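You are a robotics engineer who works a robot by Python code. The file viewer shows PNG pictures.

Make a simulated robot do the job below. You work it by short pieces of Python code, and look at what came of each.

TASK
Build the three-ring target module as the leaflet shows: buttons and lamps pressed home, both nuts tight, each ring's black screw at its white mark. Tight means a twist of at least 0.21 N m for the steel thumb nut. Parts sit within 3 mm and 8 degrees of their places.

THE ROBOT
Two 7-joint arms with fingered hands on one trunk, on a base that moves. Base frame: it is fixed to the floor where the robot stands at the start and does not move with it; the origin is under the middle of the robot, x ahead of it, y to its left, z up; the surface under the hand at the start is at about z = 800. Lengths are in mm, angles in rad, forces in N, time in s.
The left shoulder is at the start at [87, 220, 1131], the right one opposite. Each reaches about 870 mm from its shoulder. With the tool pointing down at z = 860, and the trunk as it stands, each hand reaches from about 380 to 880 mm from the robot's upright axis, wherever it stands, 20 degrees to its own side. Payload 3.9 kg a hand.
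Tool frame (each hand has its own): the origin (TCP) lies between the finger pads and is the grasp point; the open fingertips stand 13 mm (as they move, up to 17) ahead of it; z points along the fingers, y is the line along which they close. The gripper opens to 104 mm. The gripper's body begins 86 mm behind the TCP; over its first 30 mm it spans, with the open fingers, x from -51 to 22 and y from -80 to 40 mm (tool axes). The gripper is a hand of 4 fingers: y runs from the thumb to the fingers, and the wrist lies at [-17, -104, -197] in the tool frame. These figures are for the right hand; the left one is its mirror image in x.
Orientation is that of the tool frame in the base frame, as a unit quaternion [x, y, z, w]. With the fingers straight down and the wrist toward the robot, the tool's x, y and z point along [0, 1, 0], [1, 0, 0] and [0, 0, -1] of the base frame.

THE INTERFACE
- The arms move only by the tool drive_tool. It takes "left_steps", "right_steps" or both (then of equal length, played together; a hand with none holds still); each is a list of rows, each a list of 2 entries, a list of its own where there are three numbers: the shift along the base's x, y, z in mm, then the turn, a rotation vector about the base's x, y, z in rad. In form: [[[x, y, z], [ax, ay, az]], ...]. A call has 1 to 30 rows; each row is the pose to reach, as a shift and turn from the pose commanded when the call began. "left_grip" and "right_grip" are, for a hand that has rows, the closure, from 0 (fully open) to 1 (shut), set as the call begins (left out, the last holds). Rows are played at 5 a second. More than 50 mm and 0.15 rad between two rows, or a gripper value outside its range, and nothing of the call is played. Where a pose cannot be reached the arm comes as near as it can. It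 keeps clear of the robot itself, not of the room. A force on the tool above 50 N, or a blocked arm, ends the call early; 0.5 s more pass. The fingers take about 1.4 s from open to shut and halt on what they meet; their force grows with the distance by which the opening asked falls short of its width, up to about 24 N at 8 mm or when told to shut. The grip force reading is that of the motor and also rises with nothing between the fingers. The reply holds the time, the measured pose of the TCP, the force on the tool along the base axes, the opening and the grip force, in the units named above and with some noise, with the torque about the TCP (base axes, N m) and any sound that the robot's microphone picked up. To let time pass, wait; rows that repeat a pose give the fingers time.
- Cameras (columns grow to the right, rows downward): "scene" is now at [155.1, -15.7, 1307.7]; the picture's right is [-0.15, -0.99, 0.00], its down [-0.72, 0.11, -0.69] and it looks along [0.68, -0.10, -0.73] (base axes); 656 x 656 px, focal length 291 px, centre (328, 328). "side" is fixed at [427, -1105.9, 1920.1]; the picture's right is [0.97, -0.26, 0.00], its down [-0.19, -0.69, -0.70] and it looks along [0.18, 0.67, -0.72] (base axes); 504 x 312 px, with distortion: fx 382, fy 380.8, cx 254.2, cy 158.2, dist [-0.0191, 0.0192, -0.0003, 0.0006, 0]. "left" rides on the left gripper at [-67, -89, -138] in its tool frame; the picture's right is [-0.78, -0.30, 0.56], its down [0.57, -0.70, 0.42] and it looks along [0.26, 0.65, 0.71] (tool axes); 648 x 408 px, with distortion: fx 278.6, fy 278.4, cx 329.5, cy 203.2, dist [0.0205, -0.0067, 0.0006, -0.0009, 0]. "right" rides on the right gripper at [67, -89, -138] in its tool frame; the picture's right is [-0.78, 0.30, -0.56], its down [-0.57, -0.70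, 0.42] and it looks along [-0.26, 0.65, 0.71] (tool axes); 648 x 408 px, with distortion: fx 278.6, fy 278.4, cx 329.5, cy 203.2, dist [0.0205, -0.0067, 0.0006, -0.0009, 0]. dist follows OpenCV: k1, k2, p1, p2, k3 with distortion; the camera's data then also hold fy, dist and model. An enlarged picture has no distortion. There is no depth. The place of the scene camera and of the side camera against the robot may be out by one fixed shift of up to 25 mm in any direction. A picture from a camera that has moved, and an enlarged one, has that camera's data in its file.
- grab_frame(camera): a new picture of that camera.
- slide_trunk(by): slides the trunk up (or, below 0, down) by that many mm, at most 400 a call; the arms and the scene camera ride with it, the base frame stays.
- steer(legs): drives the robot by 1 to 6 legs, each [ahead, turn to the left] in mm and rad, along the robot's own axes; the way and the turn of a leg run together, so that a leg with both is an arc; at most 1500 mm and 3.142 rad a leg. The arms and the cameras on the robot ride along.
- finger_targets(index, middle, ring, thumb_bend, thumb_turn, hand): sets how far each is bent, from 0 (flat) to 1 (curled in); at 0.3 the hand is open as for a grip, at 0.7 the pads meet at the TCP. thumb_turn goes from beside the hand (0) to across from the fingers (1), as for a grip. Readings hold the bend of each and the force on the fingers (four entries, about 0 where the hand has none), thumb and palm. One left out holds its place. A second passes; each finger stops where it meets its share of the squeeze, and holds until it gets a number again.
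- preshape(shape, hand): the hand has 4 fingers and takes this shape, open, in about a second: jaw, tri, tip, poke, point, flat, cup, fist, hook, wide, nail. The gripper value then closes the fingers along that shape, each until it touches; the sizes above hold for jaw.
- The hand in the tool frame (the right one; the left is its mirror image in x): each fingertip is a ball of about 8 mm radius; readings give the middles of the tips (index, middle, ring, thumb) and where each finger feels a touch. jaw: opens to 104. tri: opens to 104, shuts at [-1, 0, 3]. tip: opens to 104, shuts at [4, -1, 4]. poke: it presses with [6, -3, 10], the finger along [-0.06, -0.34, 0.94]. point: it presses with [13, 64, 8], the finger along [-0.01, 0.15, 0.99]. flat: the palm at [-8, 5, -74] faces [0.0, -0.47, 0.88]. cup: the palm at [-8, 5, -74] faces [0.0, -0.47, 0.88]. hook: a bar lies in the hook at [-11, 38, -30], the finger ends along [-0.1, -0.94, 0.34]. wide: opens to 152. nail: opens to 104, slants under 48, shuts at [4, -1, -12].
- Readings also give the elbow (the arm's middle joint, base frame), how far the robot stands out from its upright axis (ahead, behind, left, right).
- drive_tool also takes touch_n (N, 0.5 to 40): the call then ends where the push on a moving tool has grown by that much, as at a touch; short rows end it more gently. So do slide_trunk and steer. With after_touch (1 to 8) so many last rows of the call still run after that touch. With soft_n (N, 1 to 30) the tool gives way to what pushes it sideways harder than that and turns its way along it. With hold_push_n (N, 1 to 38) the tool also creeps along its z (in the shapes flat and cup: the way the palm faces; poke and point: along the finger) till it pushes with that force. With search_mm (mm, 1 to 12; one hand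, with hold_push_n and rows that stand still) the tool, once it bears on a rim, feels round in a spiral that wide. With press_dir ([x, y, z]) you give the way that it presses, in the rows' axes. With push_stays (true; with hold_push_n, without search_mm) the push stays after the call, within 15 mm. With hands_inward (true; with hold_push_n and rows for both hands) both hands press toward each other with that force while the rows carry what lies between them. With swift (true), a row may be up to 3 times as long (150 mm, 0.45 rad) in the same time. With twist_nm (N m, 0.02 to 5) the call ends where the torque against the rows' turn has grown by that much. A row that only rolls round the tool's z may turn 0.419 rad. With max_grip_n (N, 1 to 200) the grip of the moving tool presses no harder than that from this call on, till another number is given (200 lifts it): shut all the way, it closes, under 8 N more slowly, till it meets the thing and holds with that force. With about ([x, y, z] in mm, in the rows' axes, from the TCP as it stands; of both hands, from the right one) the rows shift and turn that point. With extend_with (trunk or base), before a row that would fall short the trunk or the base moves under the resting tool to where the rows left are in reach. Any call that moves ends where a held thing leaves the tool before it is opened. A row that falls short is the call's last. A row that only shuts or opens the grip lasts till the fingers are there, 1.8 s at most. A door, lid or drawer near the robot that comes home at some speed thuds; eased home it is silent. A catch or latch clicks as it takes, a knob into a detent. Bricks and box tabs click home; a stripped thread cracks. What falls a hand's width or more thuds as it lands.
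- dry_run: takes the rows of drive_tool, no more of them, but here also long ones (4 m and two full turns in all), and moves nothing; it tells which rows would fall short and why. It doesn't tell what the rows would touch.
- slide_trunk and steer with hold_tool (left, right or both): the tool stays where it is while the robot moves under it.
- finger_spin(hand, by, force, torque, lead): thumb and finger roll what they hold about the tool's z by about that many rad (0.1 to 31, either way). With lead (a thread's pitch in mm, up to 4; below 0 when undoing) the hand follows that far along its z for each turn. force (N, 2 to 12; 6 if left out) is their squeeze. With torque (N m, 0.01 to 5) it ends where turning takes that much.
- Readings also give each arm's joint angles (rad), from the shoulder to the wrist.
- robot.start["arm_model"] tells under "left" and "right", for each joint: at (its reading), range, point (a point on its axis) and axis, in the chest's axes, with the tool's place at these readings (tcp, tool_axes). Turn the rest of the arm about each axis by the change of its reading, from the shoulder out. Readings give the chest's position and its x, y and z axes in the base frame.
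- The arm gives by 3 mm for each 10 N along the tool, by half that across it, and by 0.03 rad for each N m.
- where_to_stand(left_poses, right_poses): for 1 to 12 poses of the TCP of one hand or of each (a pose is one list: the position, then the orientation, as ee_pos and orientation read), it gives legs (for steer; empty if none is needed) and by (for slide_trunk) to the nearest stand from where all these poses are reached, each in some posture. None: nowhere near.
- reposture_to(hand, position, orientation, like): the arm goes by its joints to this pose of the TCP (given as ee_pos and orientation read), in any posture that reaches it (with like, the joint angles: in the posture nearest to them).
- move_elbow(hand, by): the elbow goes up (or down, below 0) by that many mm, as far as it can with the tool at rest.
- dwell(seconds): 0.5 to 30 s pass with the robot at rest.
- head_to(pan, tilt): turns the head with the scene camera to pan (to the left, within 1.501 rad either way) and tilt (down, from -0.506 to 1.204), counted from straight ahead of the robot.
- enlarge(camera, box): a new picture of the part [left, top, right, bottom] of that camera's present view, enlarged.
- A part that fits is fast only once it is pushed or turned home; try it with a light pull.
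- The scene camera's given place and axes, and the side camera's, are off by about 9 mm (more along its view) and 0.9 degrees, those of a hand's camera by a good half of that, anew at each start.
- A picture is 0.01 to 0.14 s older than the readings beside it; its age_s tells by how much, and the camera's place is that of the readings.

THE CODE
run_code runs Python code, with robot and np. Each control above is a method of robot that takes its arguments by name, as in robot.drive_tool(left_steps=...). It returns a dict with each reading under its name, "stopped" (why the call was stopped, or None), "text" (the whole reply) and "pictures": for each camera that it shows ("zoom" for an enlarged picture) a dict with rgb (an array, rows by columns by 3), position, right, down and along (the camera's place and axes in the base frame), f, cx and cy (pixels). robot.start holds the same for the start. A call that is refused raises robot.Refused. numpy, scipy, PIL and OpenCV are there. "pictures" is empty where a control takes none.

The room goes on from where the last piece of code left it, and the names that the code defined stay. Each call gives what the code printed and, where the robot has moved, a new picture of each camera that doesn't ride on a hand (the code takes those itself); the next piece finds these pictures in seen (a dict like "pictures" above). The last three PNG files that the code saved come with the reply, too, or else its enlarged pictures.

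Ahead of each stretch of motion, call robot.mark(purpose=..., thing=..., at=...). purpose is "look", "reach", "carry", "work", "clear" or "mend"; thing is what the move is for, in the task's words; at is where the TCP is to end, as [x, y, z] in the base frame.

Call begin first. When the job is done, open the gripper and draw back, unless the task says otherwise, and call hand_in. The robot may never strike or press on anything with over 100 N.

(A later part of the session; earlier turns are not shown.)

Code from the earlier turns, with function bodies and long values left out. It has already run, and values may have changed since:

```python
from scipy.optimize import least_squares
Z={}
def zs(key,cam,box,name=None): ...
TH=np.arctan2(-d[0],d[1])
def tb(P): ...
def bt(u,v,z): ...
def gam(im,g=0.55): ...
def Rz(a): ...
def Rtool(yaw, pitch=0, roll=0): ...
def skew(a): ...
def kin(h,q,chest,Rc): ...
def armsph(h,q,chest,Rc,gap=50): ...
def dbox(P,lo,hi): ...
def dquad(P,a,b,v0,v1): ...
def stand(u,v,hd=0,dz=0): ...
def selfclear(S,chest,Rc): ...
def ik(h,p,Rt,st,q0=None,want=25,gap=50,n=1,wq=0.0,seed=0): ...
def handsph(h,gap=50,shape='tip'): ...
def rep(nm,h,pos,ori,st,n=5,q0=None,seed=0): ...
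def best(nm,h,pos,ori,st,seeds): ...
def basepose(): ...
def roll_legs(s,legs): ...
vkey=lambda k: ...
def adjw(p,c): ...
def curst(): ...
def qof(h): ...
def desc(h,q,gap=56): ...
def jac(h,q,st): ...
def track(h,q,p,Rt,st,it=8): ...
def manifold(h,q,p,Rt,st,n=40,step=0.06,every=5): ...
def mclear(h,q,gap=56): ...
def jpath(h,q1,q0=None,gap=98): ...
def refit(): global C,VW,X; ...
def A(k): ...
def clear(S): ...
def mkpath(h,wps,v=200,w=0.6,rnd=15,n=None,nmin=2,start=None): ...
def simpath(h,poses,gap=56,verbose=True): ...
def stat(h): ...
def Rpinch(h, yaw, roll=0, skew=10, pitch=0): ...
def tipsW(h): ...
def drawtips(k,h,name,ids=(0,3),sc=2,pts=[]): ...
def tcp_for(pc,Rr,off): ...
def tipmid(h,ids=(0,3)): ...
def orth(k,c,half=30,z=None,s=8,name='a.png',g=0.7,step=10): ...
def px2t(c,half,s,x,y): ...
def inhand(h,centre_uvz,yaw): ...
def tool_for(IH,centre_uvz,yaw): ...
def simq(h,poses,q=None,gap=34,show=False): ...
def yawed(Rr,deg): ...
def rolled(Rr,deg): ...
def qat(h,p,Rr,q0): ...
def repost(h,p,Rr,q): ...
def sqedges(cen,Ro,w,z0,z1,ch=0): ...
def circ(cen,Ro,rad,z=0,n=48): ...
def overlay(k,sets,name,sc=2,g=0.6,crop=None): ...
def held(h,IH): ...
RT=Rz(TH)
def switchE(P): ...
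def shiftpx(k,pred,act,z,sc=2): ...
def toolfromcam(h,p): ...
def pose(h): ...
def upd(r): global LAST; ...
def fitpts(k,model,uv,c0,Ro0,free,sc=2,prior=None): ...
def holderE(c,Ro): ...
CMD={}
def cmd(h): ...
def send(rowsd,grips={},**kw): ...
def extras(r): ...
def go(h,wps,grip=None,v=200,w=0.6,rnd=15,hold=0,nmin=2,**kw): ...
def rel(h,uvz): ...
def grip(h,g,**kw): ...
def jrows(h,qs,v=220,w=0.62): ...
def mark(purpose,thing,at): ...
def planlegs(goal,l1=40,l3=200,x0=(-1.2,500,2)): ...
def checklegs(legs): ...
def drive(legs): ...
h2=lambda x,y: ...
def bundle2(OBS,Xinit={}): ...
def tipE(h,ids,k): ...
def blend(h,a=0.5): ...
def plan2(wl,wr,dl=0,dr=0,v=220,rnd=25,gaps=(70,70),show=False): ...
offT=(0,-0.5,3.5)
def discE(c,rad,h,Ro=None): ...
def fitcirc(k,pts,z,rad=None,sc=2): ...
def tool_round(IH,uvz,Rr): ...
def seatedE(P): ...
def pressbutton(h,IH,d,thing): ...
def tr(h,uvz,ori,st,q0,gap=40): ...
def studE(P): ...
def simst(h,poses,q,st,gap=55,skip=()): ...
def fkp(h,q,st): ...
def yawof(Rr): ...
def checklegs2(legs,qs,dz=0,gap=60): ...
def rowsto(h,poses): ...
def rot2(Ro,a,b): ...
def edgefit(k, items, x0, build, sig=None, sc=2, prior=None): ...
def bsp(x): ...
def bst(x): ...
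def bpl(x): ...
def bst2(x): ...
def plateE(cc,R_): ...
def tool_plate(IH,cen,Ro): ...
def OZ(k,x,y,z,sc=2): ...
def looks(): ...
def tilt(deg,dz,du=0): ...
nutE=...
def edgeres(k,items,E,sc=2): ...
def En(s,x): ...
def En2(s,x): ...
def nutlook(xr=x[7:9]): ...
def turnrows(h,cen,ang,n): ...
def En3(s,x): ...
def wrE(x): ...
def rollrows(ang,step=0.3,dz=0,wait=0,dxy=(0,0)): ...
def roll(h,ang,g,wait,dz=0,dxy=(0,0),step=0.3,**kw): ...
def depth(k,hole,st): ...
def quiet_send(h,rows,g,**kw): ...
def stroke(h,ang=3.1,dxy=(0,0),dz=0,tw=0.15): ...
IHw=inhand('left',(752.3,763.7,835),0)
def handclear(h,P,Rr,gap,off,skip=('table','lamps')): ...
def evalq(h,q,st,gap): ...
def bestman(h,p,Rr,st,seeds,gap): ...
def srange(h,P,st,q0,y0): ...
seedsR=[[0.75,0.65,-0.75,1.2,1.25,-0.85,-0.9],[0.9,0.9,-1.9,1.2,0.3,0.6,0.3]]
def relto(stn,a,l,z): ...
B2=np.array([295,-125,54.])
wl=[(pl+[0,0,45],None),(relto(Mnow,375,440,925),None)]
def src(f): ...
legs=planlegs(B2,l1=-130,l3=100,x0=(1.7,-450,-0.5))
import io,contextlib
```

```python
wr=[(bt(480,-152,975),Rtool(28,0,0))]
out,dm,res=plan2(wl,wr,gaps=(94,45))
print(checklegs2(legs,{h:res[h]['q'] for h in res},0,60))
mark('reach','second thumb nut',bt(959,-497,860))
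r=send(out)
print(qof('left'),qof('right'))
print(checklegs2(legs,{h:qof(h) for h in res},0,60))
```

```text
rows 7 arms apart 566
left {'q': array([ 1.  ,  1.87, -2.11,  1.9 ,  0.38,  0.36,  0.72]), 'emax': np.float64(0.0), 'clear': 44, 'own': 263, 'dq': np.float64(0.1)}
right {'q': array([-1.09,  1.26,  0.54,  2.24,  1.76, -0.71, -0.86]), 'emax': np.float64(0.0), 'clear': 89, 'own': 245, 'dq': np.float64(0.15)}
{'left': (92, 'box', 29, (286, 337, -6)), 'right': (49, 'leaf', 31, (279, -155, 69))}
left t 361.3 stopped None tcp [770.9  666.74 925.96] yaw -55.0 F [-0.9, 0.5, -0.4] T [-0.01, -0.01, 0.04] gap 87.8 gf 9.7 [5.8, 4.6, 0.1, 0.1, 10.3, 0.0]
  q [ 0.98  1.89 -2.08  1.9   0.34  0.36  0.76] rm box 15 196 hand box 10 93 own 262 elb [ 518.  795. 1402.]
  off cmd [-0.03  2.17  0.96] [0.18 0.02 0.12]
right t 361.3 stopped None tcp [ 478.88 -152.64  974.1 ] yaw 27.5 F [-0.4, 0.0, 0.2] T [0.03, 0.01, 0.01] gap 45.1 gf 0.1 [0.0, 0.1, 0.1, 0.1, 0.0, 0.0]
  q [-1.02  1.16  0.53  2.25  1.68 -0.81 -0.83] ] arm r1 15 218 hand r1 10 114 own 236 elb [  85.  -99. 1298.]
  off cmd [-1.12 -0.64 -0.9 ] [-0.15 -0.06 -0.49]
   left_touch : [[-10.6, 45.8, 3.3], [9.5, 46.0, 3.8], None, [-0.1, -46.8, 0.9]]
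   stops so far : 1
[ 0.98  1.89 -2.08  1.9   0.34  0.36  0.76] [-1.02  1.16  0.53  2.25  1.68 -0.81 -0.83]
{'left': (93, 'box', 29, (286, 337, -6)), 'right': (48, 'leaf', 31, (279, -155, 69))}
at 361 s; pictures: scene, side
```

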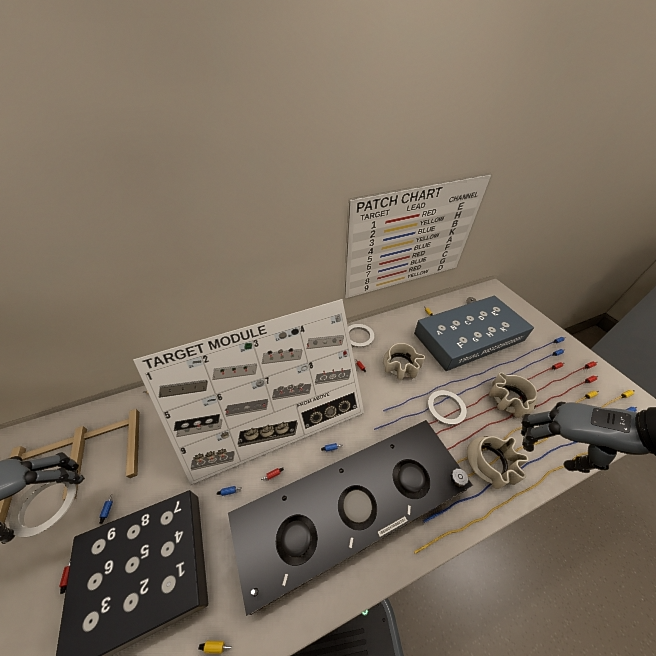

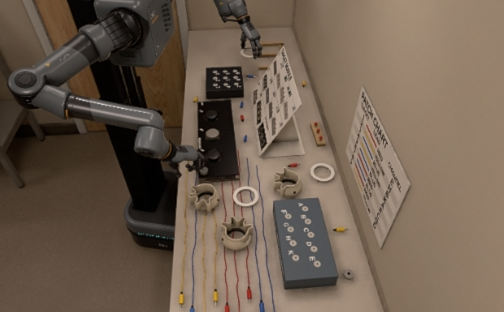

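```python
print(roll_legs(basepose(),legs)[[49,99,149]])
r=drive([[-130,1.90],[-480,0]])
for h in('left','right'): stat(h)
```

```text
[[ 212.86  262.22   96.81]
 [ 270.38 -219.54   96.81]
 [ 295.   -125.     54.  ]]
None 369.3 [ 227.51 -214.78   92.78] [193.9, -250.1, 1330.9]
   left_touch : [[-11.3, 46.5, 2.6], [10.0, 46.4, 3.6], None, [0.3, -45.8, 0.9]]
   stops so far : 1
left t 369.3 stopped None tcp [-235.88  135.6   924.37] yaw 52.9 F [0.1, 0.1, -0.3] T [-0.01, 0.01, -0.01] gap 87.7 gf 10.6 [5.7, 4.3, 0.1, 0.1, 9.7, 0.0]
  q [ 0.98  1.88 -2.08  1.9   0.34  0.37  0.76] ] arm r1 0 697 hand r1 12 696 own 262 elb [-279. -145. 1402.]
right t 369.3 stopped None tcp [634.21 108.9  974.44] yaw 135.4 F [0.4, -0.3, 0.1] T [-0.01, 0.02, -0.01] gap 45.1 gf 0.0 [0.0, 0.0, 0.0, 0.1, 0.0, 0.0]
  q [-1.02  1.16  0.52  2.25  1.68 -0.81 -0.83] rm leaf 14 149 hand top 10 143 own 237 elb [ 705. -281. 1298.]
at 369 s; pictures: scene, side
```

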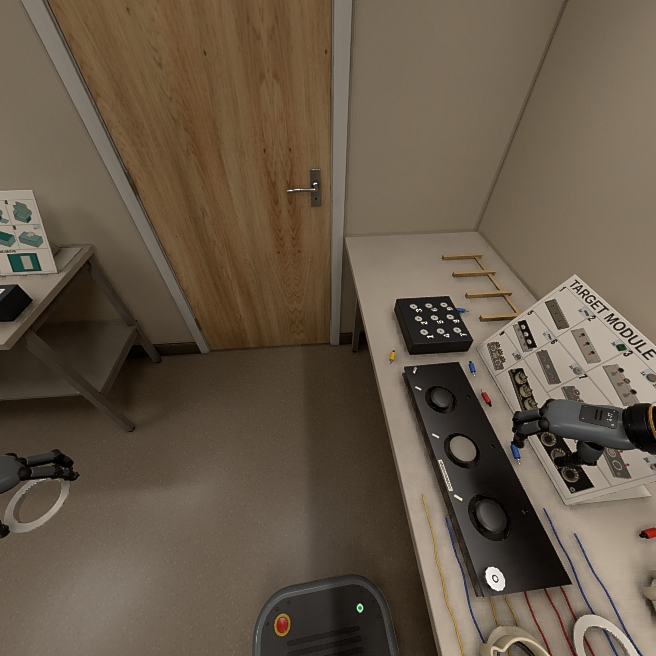

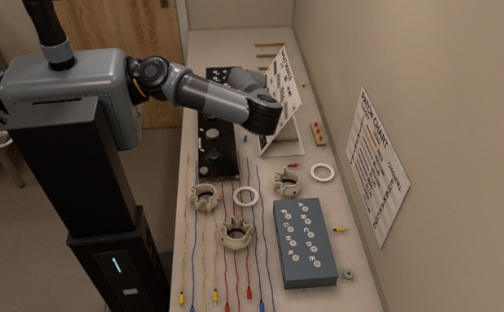

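```python
s0=basepose()
for l1 in (0,20,40):
    f=lambda x: roll_legs(s0,[[l1,x[0]],[x[1],x[2]]])[-1]-B2
    x=least_squares(f,(-0.7,100,0)).x;lg=[[l1,float(x[0])],[float(x[1]),float(x[2])]]
    print(lg,checklegs2(lg,{h:qof(h) for h in('left','right')},0,60))
lg=[[115,np.radians(-38.8)]];print(roll_legs(s0,lg)[-1])
```

```text
[[0, -0.709405233434311], [112.32175513033148, 0.03261979693568205]] {'left': (251, 'table', 29, (295, -125, 54)), 'right': (108, 'leaf', 31, (228, -215, 75))}
[[20, -0.8243772153653078], [93.88009512588135, 0.14759177886666647]] {'left': (233, 'table', 29, (237, -194, 46)), 'right': (104, 'leaf', 31, (229, -206, 72))}
[[40, -0.9377884676582888], [75.43452249921415, 0.2610030311595741]] {'left': (180, 'table', 29, (246, -178, 40)), 'right': (101, 'leaf', 31, (229, -200, 72))}
[ 259.78 -106.68   53.98]
at 369 s; pictures: none, as the robot has not moved
```

```python
r=drive([[10,-0.745],[103,0.085]])
for h in('left','right'): stat(h)
```

```text
None 373.0 [ 293.1  -123.37   56.34] [272.0, -168.7, 1330.5]
   left_touch : [[-10.8, 45.4, 2.3], [10.8, 46.8, 4.0], None, [0.1, -45.6, 1.0]]
   stops so far : 1
left t 373.0 stopped None tcp [127.97 434.04 925.44] yaw 16.4 F [-0.6, -0.3, 0.8] T [0.01, -0.02, 0.01] gap 87.7 gf 9.9 [5.4, 4.3, 0.0, 0.0, 9.7, 0.1]
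  q [ 0.98  1.88 -2.08  1.9   0.34  0.37  0.76] rm table 15 413 hand top 13 334 own 262 elb [ -72.  235. 1401.]
right t 373.0 stopped None tcp [ 812.5  -101.94  975.17] yaw 99.0 F [-0.6, -0.2, -0.8] T [0.01, -0.02, -0.01] gap 45.1 gf 0.0 [0.0, 0.0, 0.1, 0.0, 0.0, 0.0]
  q [-1.02  1.15  0.52  2.25  1.68 -0.81 -0.83] ] arm wall 14 163 hand leaf 15 102 own 236 elb [ 639. -459. 1297.]
at 373 s; pictures: scene, side
```

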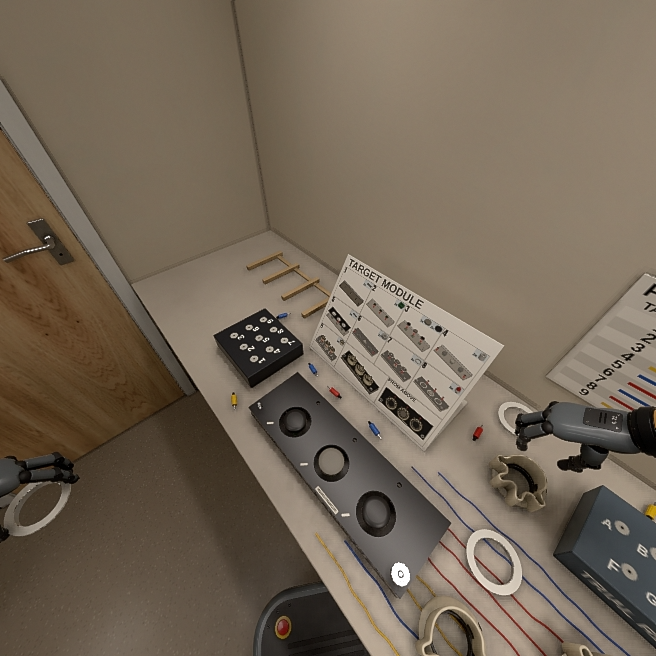

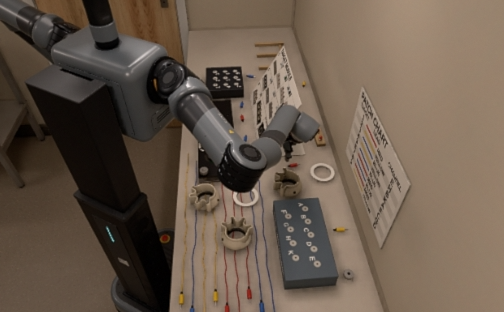

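```python
c0,Rc=curst();print(c0)
def stz(dz): return (np.r_[c0[:2],1123+dz],Rc)
NR=np.array([959.3,-497,816.]);SL=np.array([520,379.4,856.])
seedsR2=[qof('right')]+list(seedsR)
for dz in (40,70,100,130,160):
    st=stz(dz)
    print('dz',dz)
    for yw in (60,75,90):
        b=bestman('right',bt(NR[0],NR[1],812),Rtool(yw),st,seedsR2[:3],45)
        print('  nut',yw,(b[0][0],b[0][1]) if b else None, handclear('right',bt(NR[0],NR[1],812),Rtool(yw),45,np.zeros(3)))
    b=bestman('right',bt(SL[0],SL[1],856),Rtool(120),st,seedsR2[:3],45)
    if b:
        for bb in (b[0],b[len(b)//2]):
            print('  stud',bb[0],bb[1],srange('right',bt(*SL),st,bb[1],120))
    else: print('  stud None')
```

```text
[ 272.  -168.7 1330.5]
dz 40
  nut 60 ((8, 'rec', 25, 223, 0.12), array([-1.04,  1.03,  0.83,  1.12,  2.14, -1.18, -1.4 ])) (8, 'rec', 9)
  nut 75 ((20, 'rec', 25, 253, 0.13), array([-1.02,  1.35,  0.4 ,  0.8 ,  2.65, -1.3 , -1.84])) (20, 'rec', 9)
  nut 90 ((18, 'rec', 28, 249, 0.32), array([-0.62,  1.14,  0.85,  0.7 ,  1.81, -1.69, -1.89])) (18, 'rec', 12)
  stud (24, 'top', 26, 165, 0.41) [ 1.8   0.58 -2.15  1.47 -0.6   0.22  2.54] [102, 204]
  stud (24, 'top', 26, 117, 0.69) [ 0.69  0.29 -0.78  1.7   0.76 -1.26 -0.04] [42, 216]
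dz 70
  nut 60 ((8, 'rec', 25, 243, 0.07), array([-1.08,  1.24,  0.48,  0.96,  2.6 , -1.05, -1.63])) (8, 'rec', 9)
  nut 75 ((20, 'rec', 25, 256, 0.2), array([-0.86,  1.34,  0.24,  0.7 ,  2.66, -1.3 , -1.89])) (20, 'rec', 9)
  nut 90 ((18, 'rec', 28, 264, 0.24), array([-0.07,  1.42, -2.32,  0.5 ,  1.26,  1.66,  0.49])) (18, 'rec', 12)
  stud (24, 'top', 26, 157, 0.34) [ 1.81  0.52 -2.23  1.67  0.76 -0.07  1.24] [-48, 156]
  stud (24, 'top', 26, 187, 0.79) [ 1.19  0.63 -1.43  1.72  1.07 -0.71  0.35] [0, 210]
dz 100
  nut 60 ((8, 'rec', 25, 246, 0.2), array([-0.95,  1.23,  0.36,  0.87,  2.6 , -1.06, -1.67])) (8, 'rec', 9)
  nut 75 ((20, 'rec', 25, 258, 0.23), array([-0.66,  1.31,  0.09,  0.55,  2.63, -1.33, -1.94])) (20, 'rec', 9)
  nut 90 None (18, 'rec', 12)
  stud (24, 'top', 26, 181, 0.08) [ 1.22  0.58 -1.46  1.29 -1.59  0.6   2.92] [120, 192]
  stud (24, 'top', 26, 186, 0.84) [ 1.29  0.62 -1.63  1.67  1.06 -0.55  0.45] [-18, 204]
dz 130
  nut 60 ((8, 'rec', 25, 253, 0.07), array([-0.77,  1.29,  0.06,  0.69,  2.79, -1.08, -1.8 ])) (8, 'rec', 9)
  nut 75 ((20, 'rec', 25, 254, 0.23), array([-0.29,  1.12,  0.84,  0.27,  1.56, -1.53, -1.97])) (20, 'rec', 9)
  nut 90 None (18, 'rec', 12)
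  stud (24, 'top', 26, 170, 0.32) [ 1.64  0.45 -2.25  1.43  0.06  0.02  1.85] [-30, 186]
  stud (24, 'top', 26, 172, 0.42) [ 1.58  0.47 -2.14  1.31 -0.59  0.15  2.43] [102, 186]
dz 160
  nut 60 ((8, 'rec', 25, 252, 0.12), array([-0.55,  1.23, -0.08,  0.49,  2.75, -1.14, -1.85])) (8, 'rec', 9)
  nut 75 None (20, 'rec', 9)
  nut 90 None (18, 'rec', 12)
  stud (24, 'top', 26, 175, 0.6) [ 1.41  0.49 -1.96  1.52  0.91 -0.26  0.76] [-24, 132]
  stud (24, 'top', 26, 81, 0.57) [ 0.54  0.17 -0.8   1.46  0.64 -1.05 -0.22] [96, 186]
at 373 s; pictures: none, as the robot has not moved
```

```python
zs('l_wchk','left',[260,120,540,400])
c_,Ro=held('left',IHw)
overlay('l_wchk',[[circ(c_,Ro,47,0),circ(c_,Ro,34.8,0),circ(c_,Ro,34,-10.4)]],'a.png')
rows,ps=mkpath('right',[(bt(NR[0],NR[1],972),Rtool(76))],v=260,start=cmd('right'))
print(simq('right',ps,gap=45))
d=robot.dry_run(right_steps=rows);print(d['text'])
```

```text
{'q': array([-0.82,  1.08,  0.81,  0.89,  2.02, -1.45, -1.67]), 'emax': np.float64(0.0), 'clear': 48, 'own': 203, 'dq': np.float64(0.22)}
every row is in reach
right fingertips at the last pose, as now bent (base frame): [[878.0, -605.0, 967.0], [896.0, -613.0, 967.0], [900.0, -655.0, 1025.0], [863.0, -665.0, 968.0]]
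at 373 s; pictures: scene, side, a.png
```

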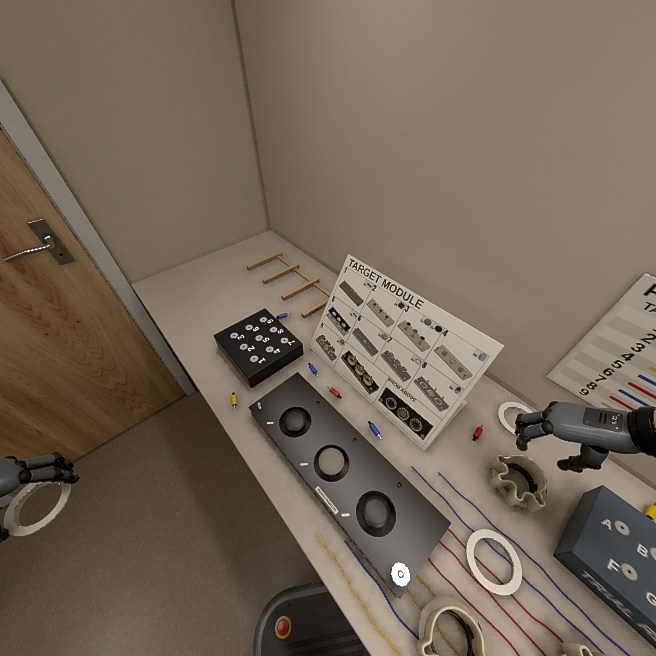

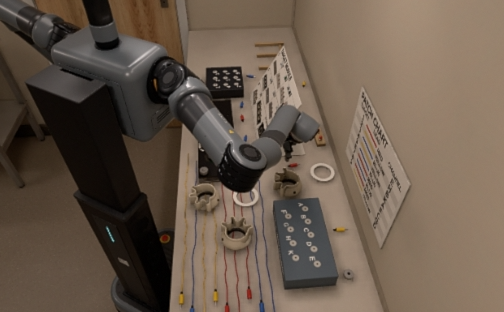

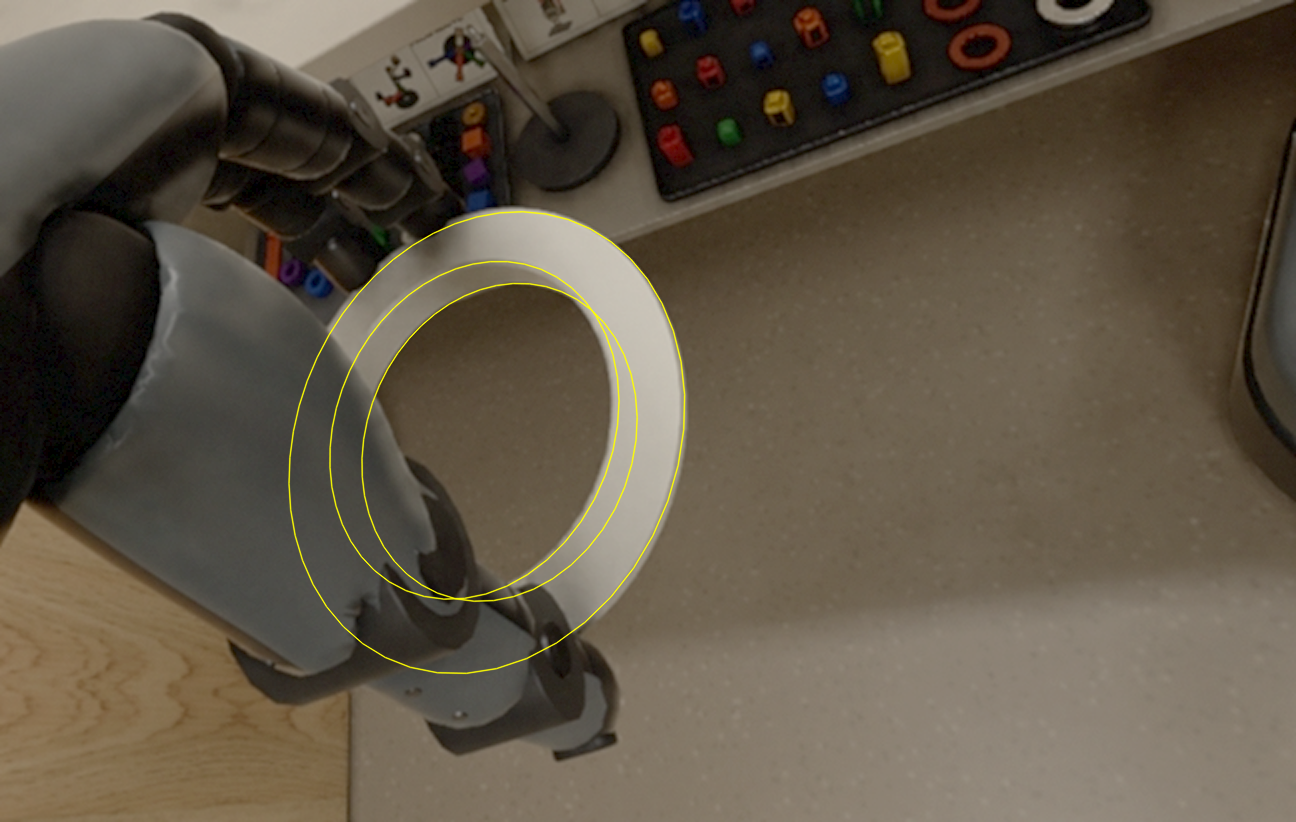

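```python
q=simq('right',ps,gap=45)['q'];print(desc('right',q,45))
for qq in manifold('right',q,*ps[-1],curst(),n=20,step=0.1,every=4): print(qq,evalq('right',qq,curst(),45))
```

```text
tcp [ 959. -497.  972.] arm wall 12 48 hand wall 15 48 own 238 elb [ 649. -446. 1264.]
[-0.95  1.43  0.16  0.71  2.86 -1.31 -1.94] (29, 'wall', 12, 259, 0.01)
[-0.96  1.33  0.4   0.78  2.59 -1.32 -1.84] (36, 'wall', 12, 253, 0.19)
[-0.92  1.2   0.62  0.84  2.3  -1.36 -1.75] (42, 'wall', 12, 246, 0.23)
[-0.82  1.08  0.81  0.89  2.02 -1.45 -1.67] (48, 'wall', 12, 238, 0.33)
[-0.69  0.98  1.    0.92  1.74 -1.57 -1.62] (48, 'wall', 31, 231, 0.44)
[-0.54  0.9   1.18  0.93  1.45 -1.7  -1.61] (48, 'wall', 31, 227, 0.31)
[-0.37  0.87  1.36  0.92  1.17 -1.82 -1.66] (48, 'wall', 31, 226, 0.19)
[-0.21  0.88  1.53  0.88  0.88 -1.92 -1.74] (43, 'wall', 12, 230, 0.09)
[-0.06  0.92  1.71  0.81  0.58 -1.97 -1.84] (36, 'wall', 12, 236, 0.04)
at 373 s; pictures: none, as the robot has not moved
```

```python
mark('reach','second thumb nut',bt(NR[0],NR[1],812))
r=send({'right':rows})
zs('r_n2a','right',[215,170,355,310])
overlay('r_n2a',[nutE(bt(*NR),RT)],'a.png')
```

```text
right t 375.8 stopped None tcp [ 959.47 -496.42  969.2 ] yaw 76.0 F [-0.4, 0.7, 0.7] T [0.03, 0.0, 0.01] gap 45.1 gf 0.1 [0.1, 0.1, 0.0, 0.0, 0.0, 0.0]
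  q [-0.69  0.99  0.99  0.9   1.75 -1.57 -1.63] ] arm wall 12 49 hand wall 15 47 own 232 elb [ 648. -434. 1231.]
  off cmd [ 0.17  0.58 -2.8 ] [ 0.11  0.12 -0.02]
   left_touch : [[-11.0, 45.3, 2.7], [9.8, 46.8, 4.4], None, [-0.4, -46.7, 0.4]]
   stops so far : 1
at 376 s; pictures: scene, side, a.png
```

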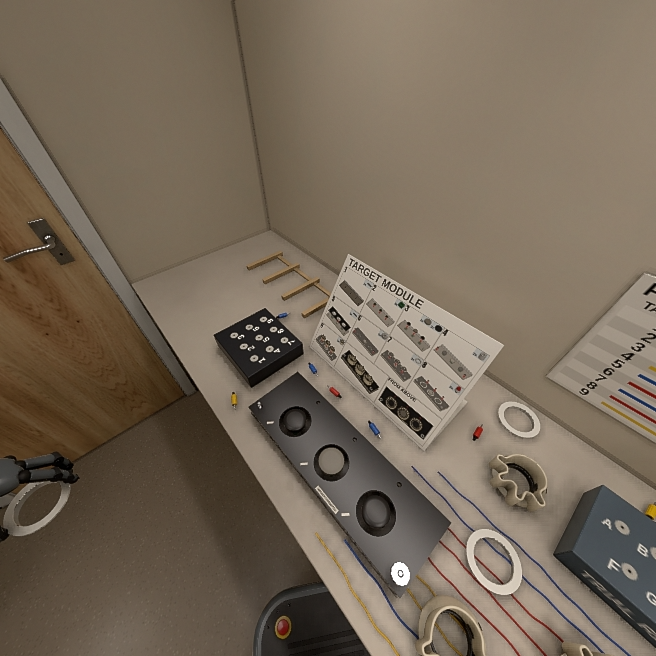

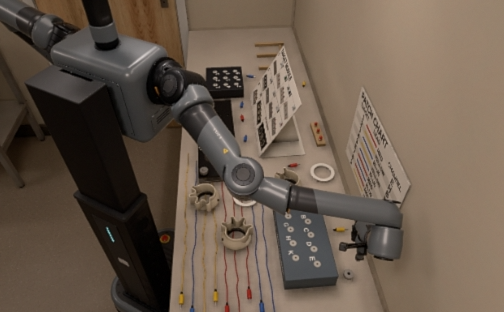

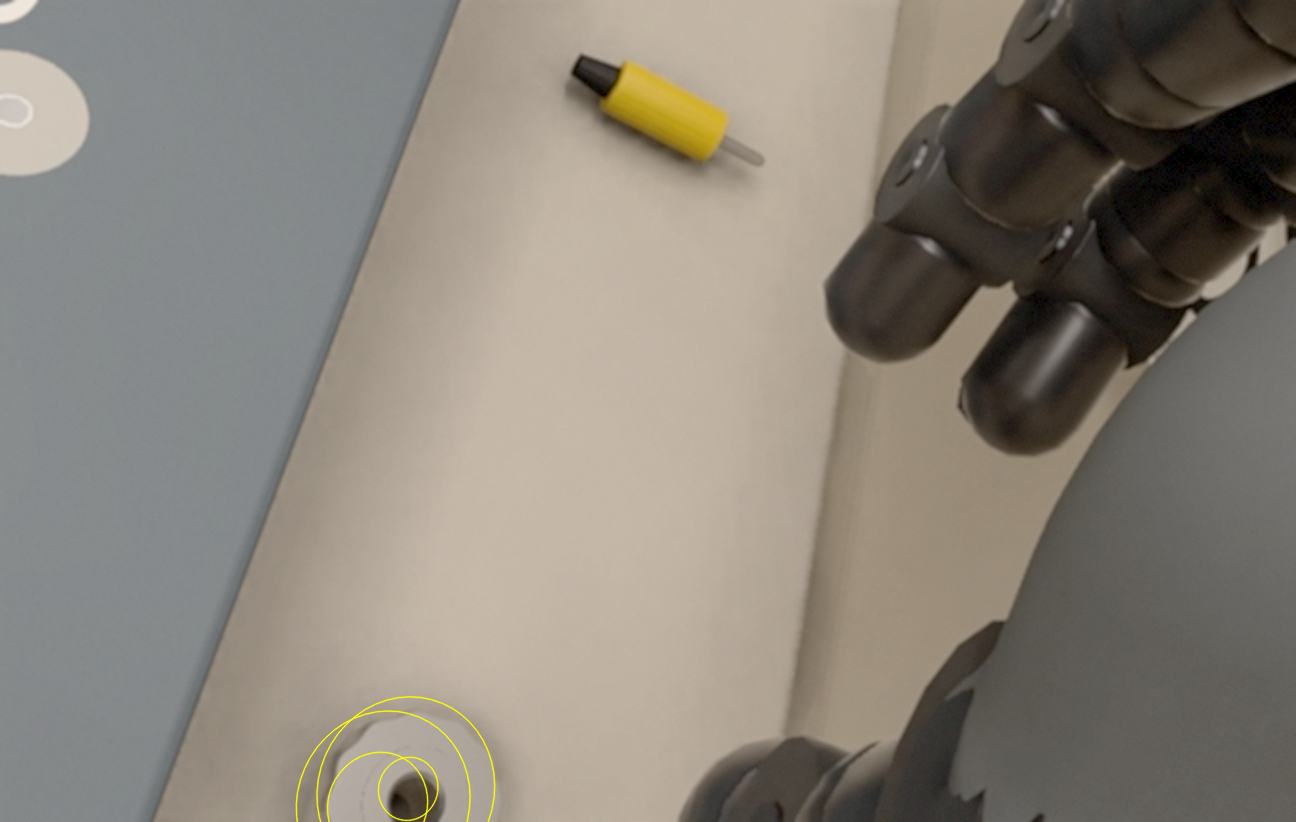

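```python
print(OZ('r_n2a',452,5,866),OZ('r_n2a',148,815,866),OZ('r_n2a',415,801,816))
print('wall',OZ('r_n2a',899,5,800),OZ('r_n2a',787,735,800))
print(handclear('right',bt(959.5,-496.4,857),pose('right')[1],45,np.zeros(3)))
print(tb(tipsW('right')))
```

```text
[ 916.04 -375.74  866.  ] [ 912.14 -519.76  866.  ] [ 961.09 -498.76  816.  ]
wall [1044.49 -256.71  800.  ] [1040.06 -464.9   800.  ]
(24, 'rec', 10)
[[ 958.42 -465.03  964.66]
 [ 977.95 -471.04  965.1 ]
 [ 986.59 -510.97 1022.42]
 [ 951.78 -526.35  966.78]]
at 376 s; pictures: none, as the robot has not moved
```

```python
r=upd(robot.slide_trunk(by=-112));CMD.clear();print(r['stopped'],r['chest position']);stat('right');stat('left')
zs('r_n2b','right',[215,200,355,340])
NR=np.array([961,-498.8,816.])
overlay('r_n2b',[nutE(bt(*NR),RT),tipE('right',[0,1,3],'r_n2b')],'a.png')
```

```text
None [271.5, -166.7, 1219.1]
right t 377.6 stopped None tcp [ 958.92 -497.5   859.22] yaw 76.1 F [-0.5, -0.5, 0.4] T [0.03, -0.01, -0.02] gap 45.1 gf 0.1 [0.0, 0.0, 0.1, 0.0, 0.1, 0.0]
  q [-0.7   0.99  0.98  0.9   1.76 -1.56 -1.63] ] arm wall 12 51 hand rec 10 24 own 232 elb [ 647. -435. 1123.]
left t 377.6 stopped None tcp [129.53 435.34 811.71] yaw 16.4 F [0.4, -0.1, -0.5] T [0.01, 0.01, -0.03] gap 87.7 gf 9.8 [5.6, 4.3, 0.0, 0.1, 9.5, 0.1]
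  q [ 0.99  1.89 -2.09  1.9   0.34  0.37  0.76] rm table 15 357 hand top 12 314 own 262 elb [ -73.  236. 1291.]
at 378 s; pictures: scene, side, a.png
```

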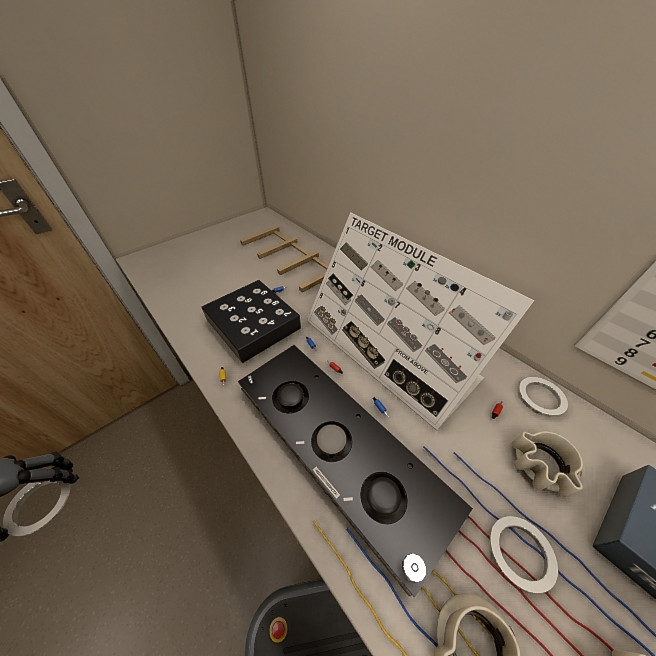

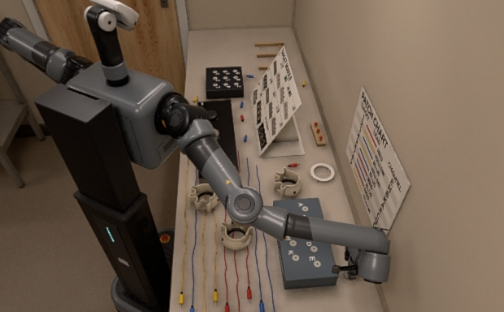

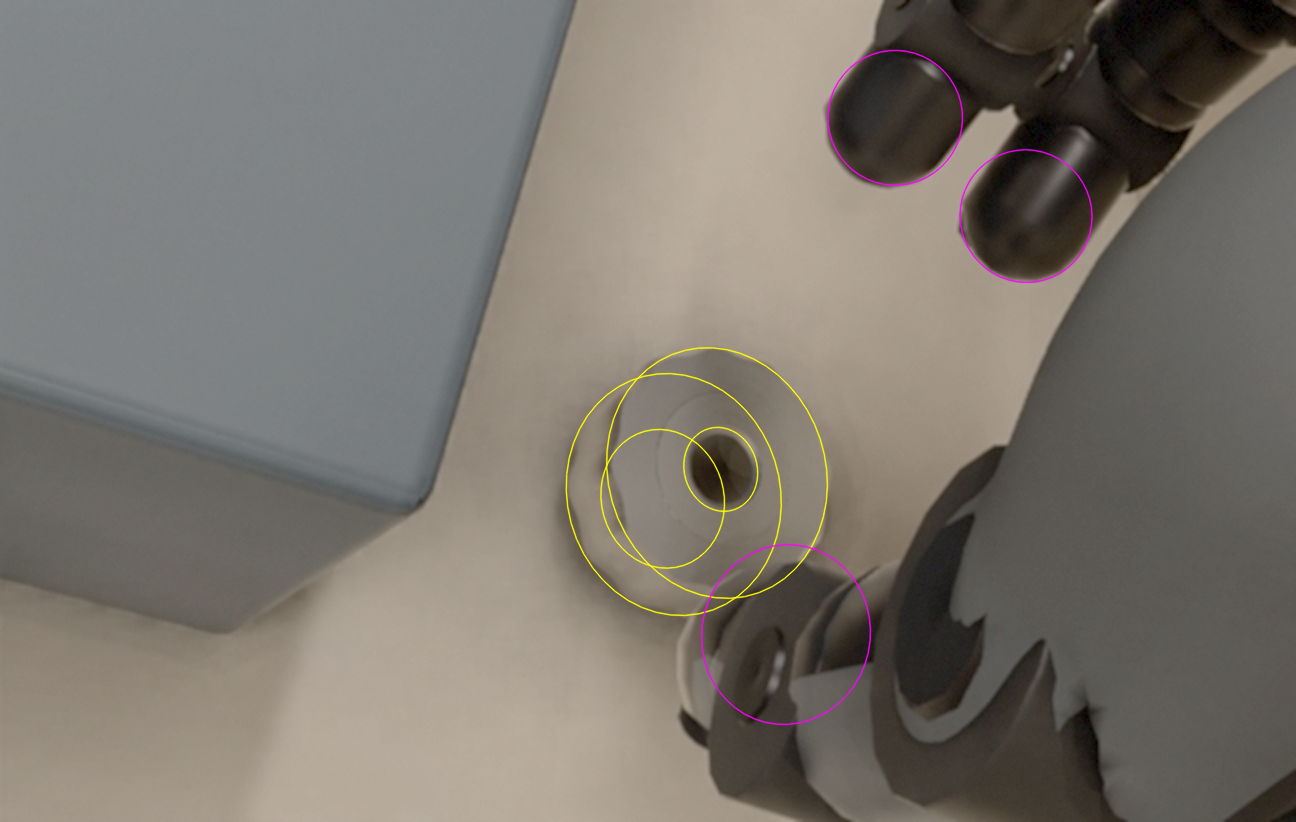

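```python
Rn=Rtool(76)
Pg=tcp_for(bt(961.1,-498.8,811),Rn,offT);print(tb(Pg))
r=go('right',[(Pg,Rn)],v=70,touch_n=3)
print(tb(tipsW('right')))
zs('r_n2c','right',[215,170,355,310])
overlay('r_n2c',[nutE(bt(*NR),RT),tipE('right',[0,1,3],'r_n2c')],'a.png')
```

```text
[ 961.22 -498.31  814.5 ]
right t 380.0 stopped None tcp [ 961.81 -497.39  813.83] yaw 76.1 F [0.7, -0.3, 0.4] T [-0.03, -0.01, -0.03] gap 45.1 gf 0.1 [0.0, 0.1, 0.1, 0.0, 0.1, 0.0]
  q [-0.55  1.03  0.89  0.68  1.7  -1.54 -1.76] ] arm wall 12 38 hand rec 9 23 own 240 elb [ 674. -411. 1111.]
  off cmd [ 0.59  0.93 -0.67] [-0.04  0.14  0.08]
   left_touch : [[-11.0, 46.7, 3.3], [10.2, 47.2, 4.1], None, [-0.6, -45.9, 1.7]]
   stops so far : 1
[[ 960.72 -466.01  809.2 ]
 [ 980.26 -471.99  809.66]
 [ 988.95 -511.75  867.08]
 [ 954.18 -527.33  811.48]]
at 380 s; pictures: scene, side, a.png
```

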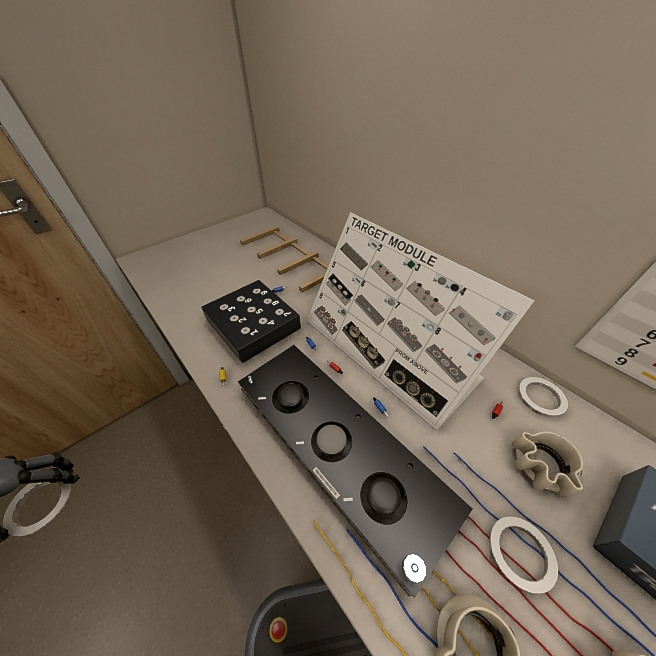

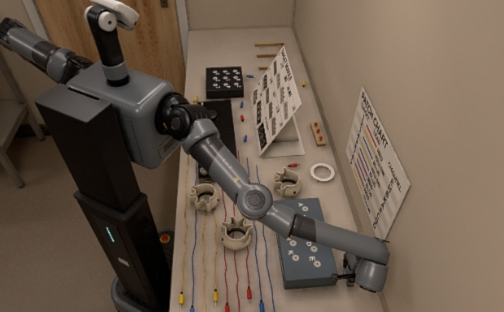

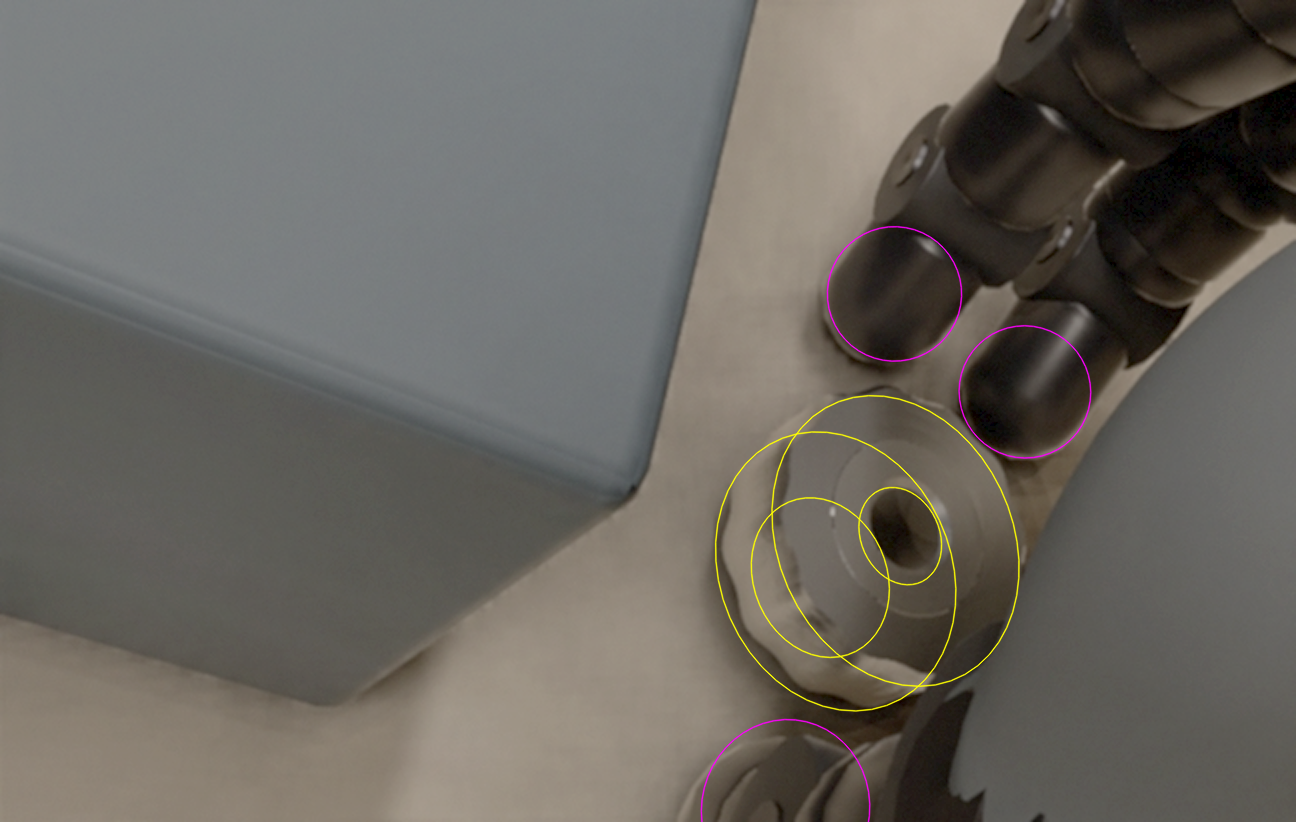

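```python
r=grip('right',1,max_grip_n=10)
print(tb(tipsW('right')))
zs('r_n2d','right',[285,225,345,285])
overlay('r_n2d',[nutE(bt(961.8,-497.8,816),RT),tipE('right',[0,1,3],'r_n2d')],'a.png')
```

```text
right t 381.5 stopped None tcp [ 961.49 -497.63  814.13] yaw 76.0 F [-0.1, 0.0, 0.4] T [-0.01, 0.03, 0.01] gap 23.2 gf 7.7 [3.1, 1.1, 0.0, 0.0, 4.4, 0.1]
  q [-0.55  1.02  0.89  0.69  1.7  -1.54 -1.76] ] arm wall 12 39 hand rec 9 23 own 240 elb [ 673. -412. 1111.]
  off cmd [ 0.27  0.69 -0.37] [-0.05  0.13  0.04]
   left_touch : [[-10.8, 45.9, 3.0], [9.9, 46.2, 3.7], None, [-0.1, -45.9, 1.3]]
   right_touch : [[5.6, 13.3, 3.9], [-7.9, 12.2, 4.2], None, [-0.7, -17.6, 2.7]]
   stops so far : 1
[[ 958.55 -477.12  810.01]
 [ 976.33 -483.09  810.08]
 [ 988.7  -511.71  868.79]
 [ 955.67 -520.61  810.77]]
at 381 s; pictures: scene, side, a.png
```

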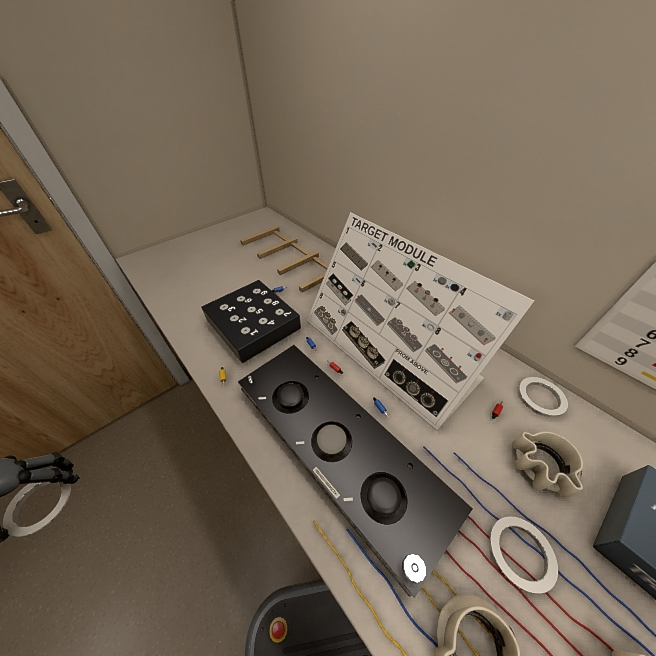

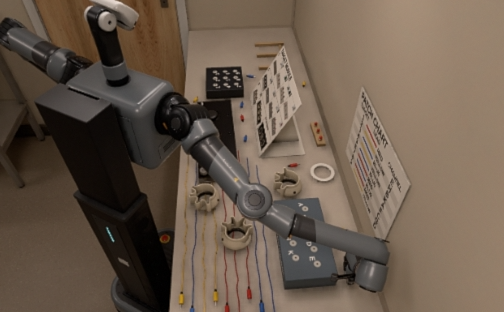

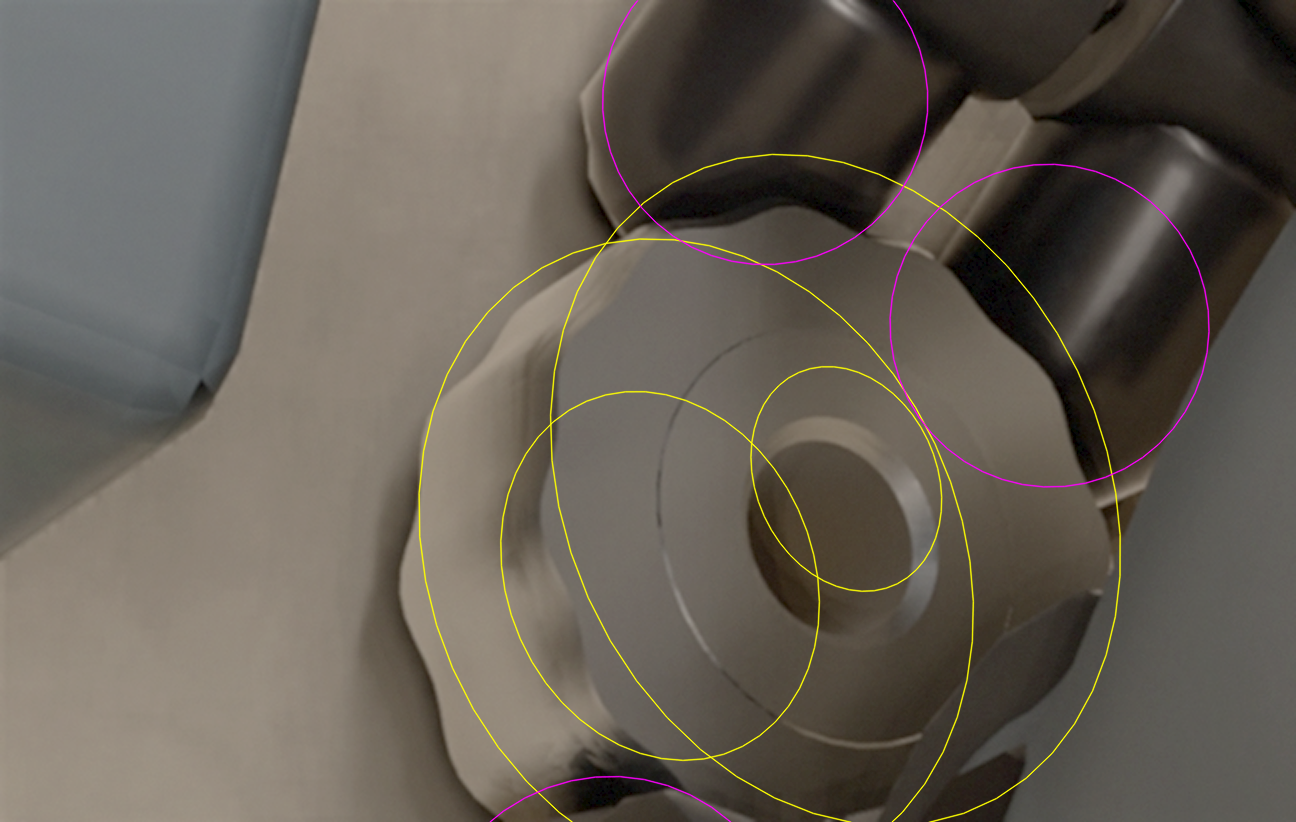

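```python
c=OZ('r_n2d',843,530,816);print(c)
IHn=inhand('right',c,0);print(IHn[0])
for yw in (150,175,195):
    Rs_=Rtool(yw)
    wps=[(bt(958,-497.6,905),Rn),(bt(880,-440,945),Rtool(78)),(bt(650,0,945),Rtool(110+(yw-150)*0.3)),(tool_round(IHn,(520,379.4,925),Rs_),Rs_),(tool_round(IHn,(520,379.4,895),Rs_),Rs_)]
    rows,ps=mkpath('right',wps,v=250,w=0.65,rnd=30,start=cmd('right'))
    res=simq('right',ps,gap=30);print(yw,len(rows),res)
    print(srange('right',bt(*SL),curst(),res['q'],yw),desc('right',res['q'],30))
```

```text
[ 961.86 -500.34  816.  ]
[-1.01 -2.55 -1.87]
150 25 {'q': array([ 0.9 ,  0.37, -0.88,  1.5 ,  1.29, -1.21, -0.62]), 'emax': np.float64(150.8), 'clear': 22, 'own': 134, 'dq': np.float64(0.37)}
[42, 204] tcp [517. 380. 893.] arm leaf 3 128 hand top 10 61 own 145 elb [ 696.   -1. 1067.]
175 25 {'q': array([ 1.05,  0.28, -0.9 ,  1.24,  1.56, -1.4 , -1.12]), 'emax': np.float64(117.6), 'clear': 24, 'own': 138, 'dq': np.float64(0.39)}
[31, 205] tcp [517. 379. 893.] arm leaf 3 153 hand top 10 61 own 145 elb [ 678.   38. 1099.]
195 27 {'q': array([ 1.18,  0.16, -0.92,  0.96,  1.66, -1.59, -1.51]), 'emax': np.float64(97.4), 'clear': 23, 'own': 137, 'dq': np.float64(0.33)}
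[27, 207] tcp [518. 378. 893.] arm box 15 151 hand top 10 61 own 137 elb [ 646.   71. 1124.]
at 381 s; pictures: none, as the robot has not moved
```

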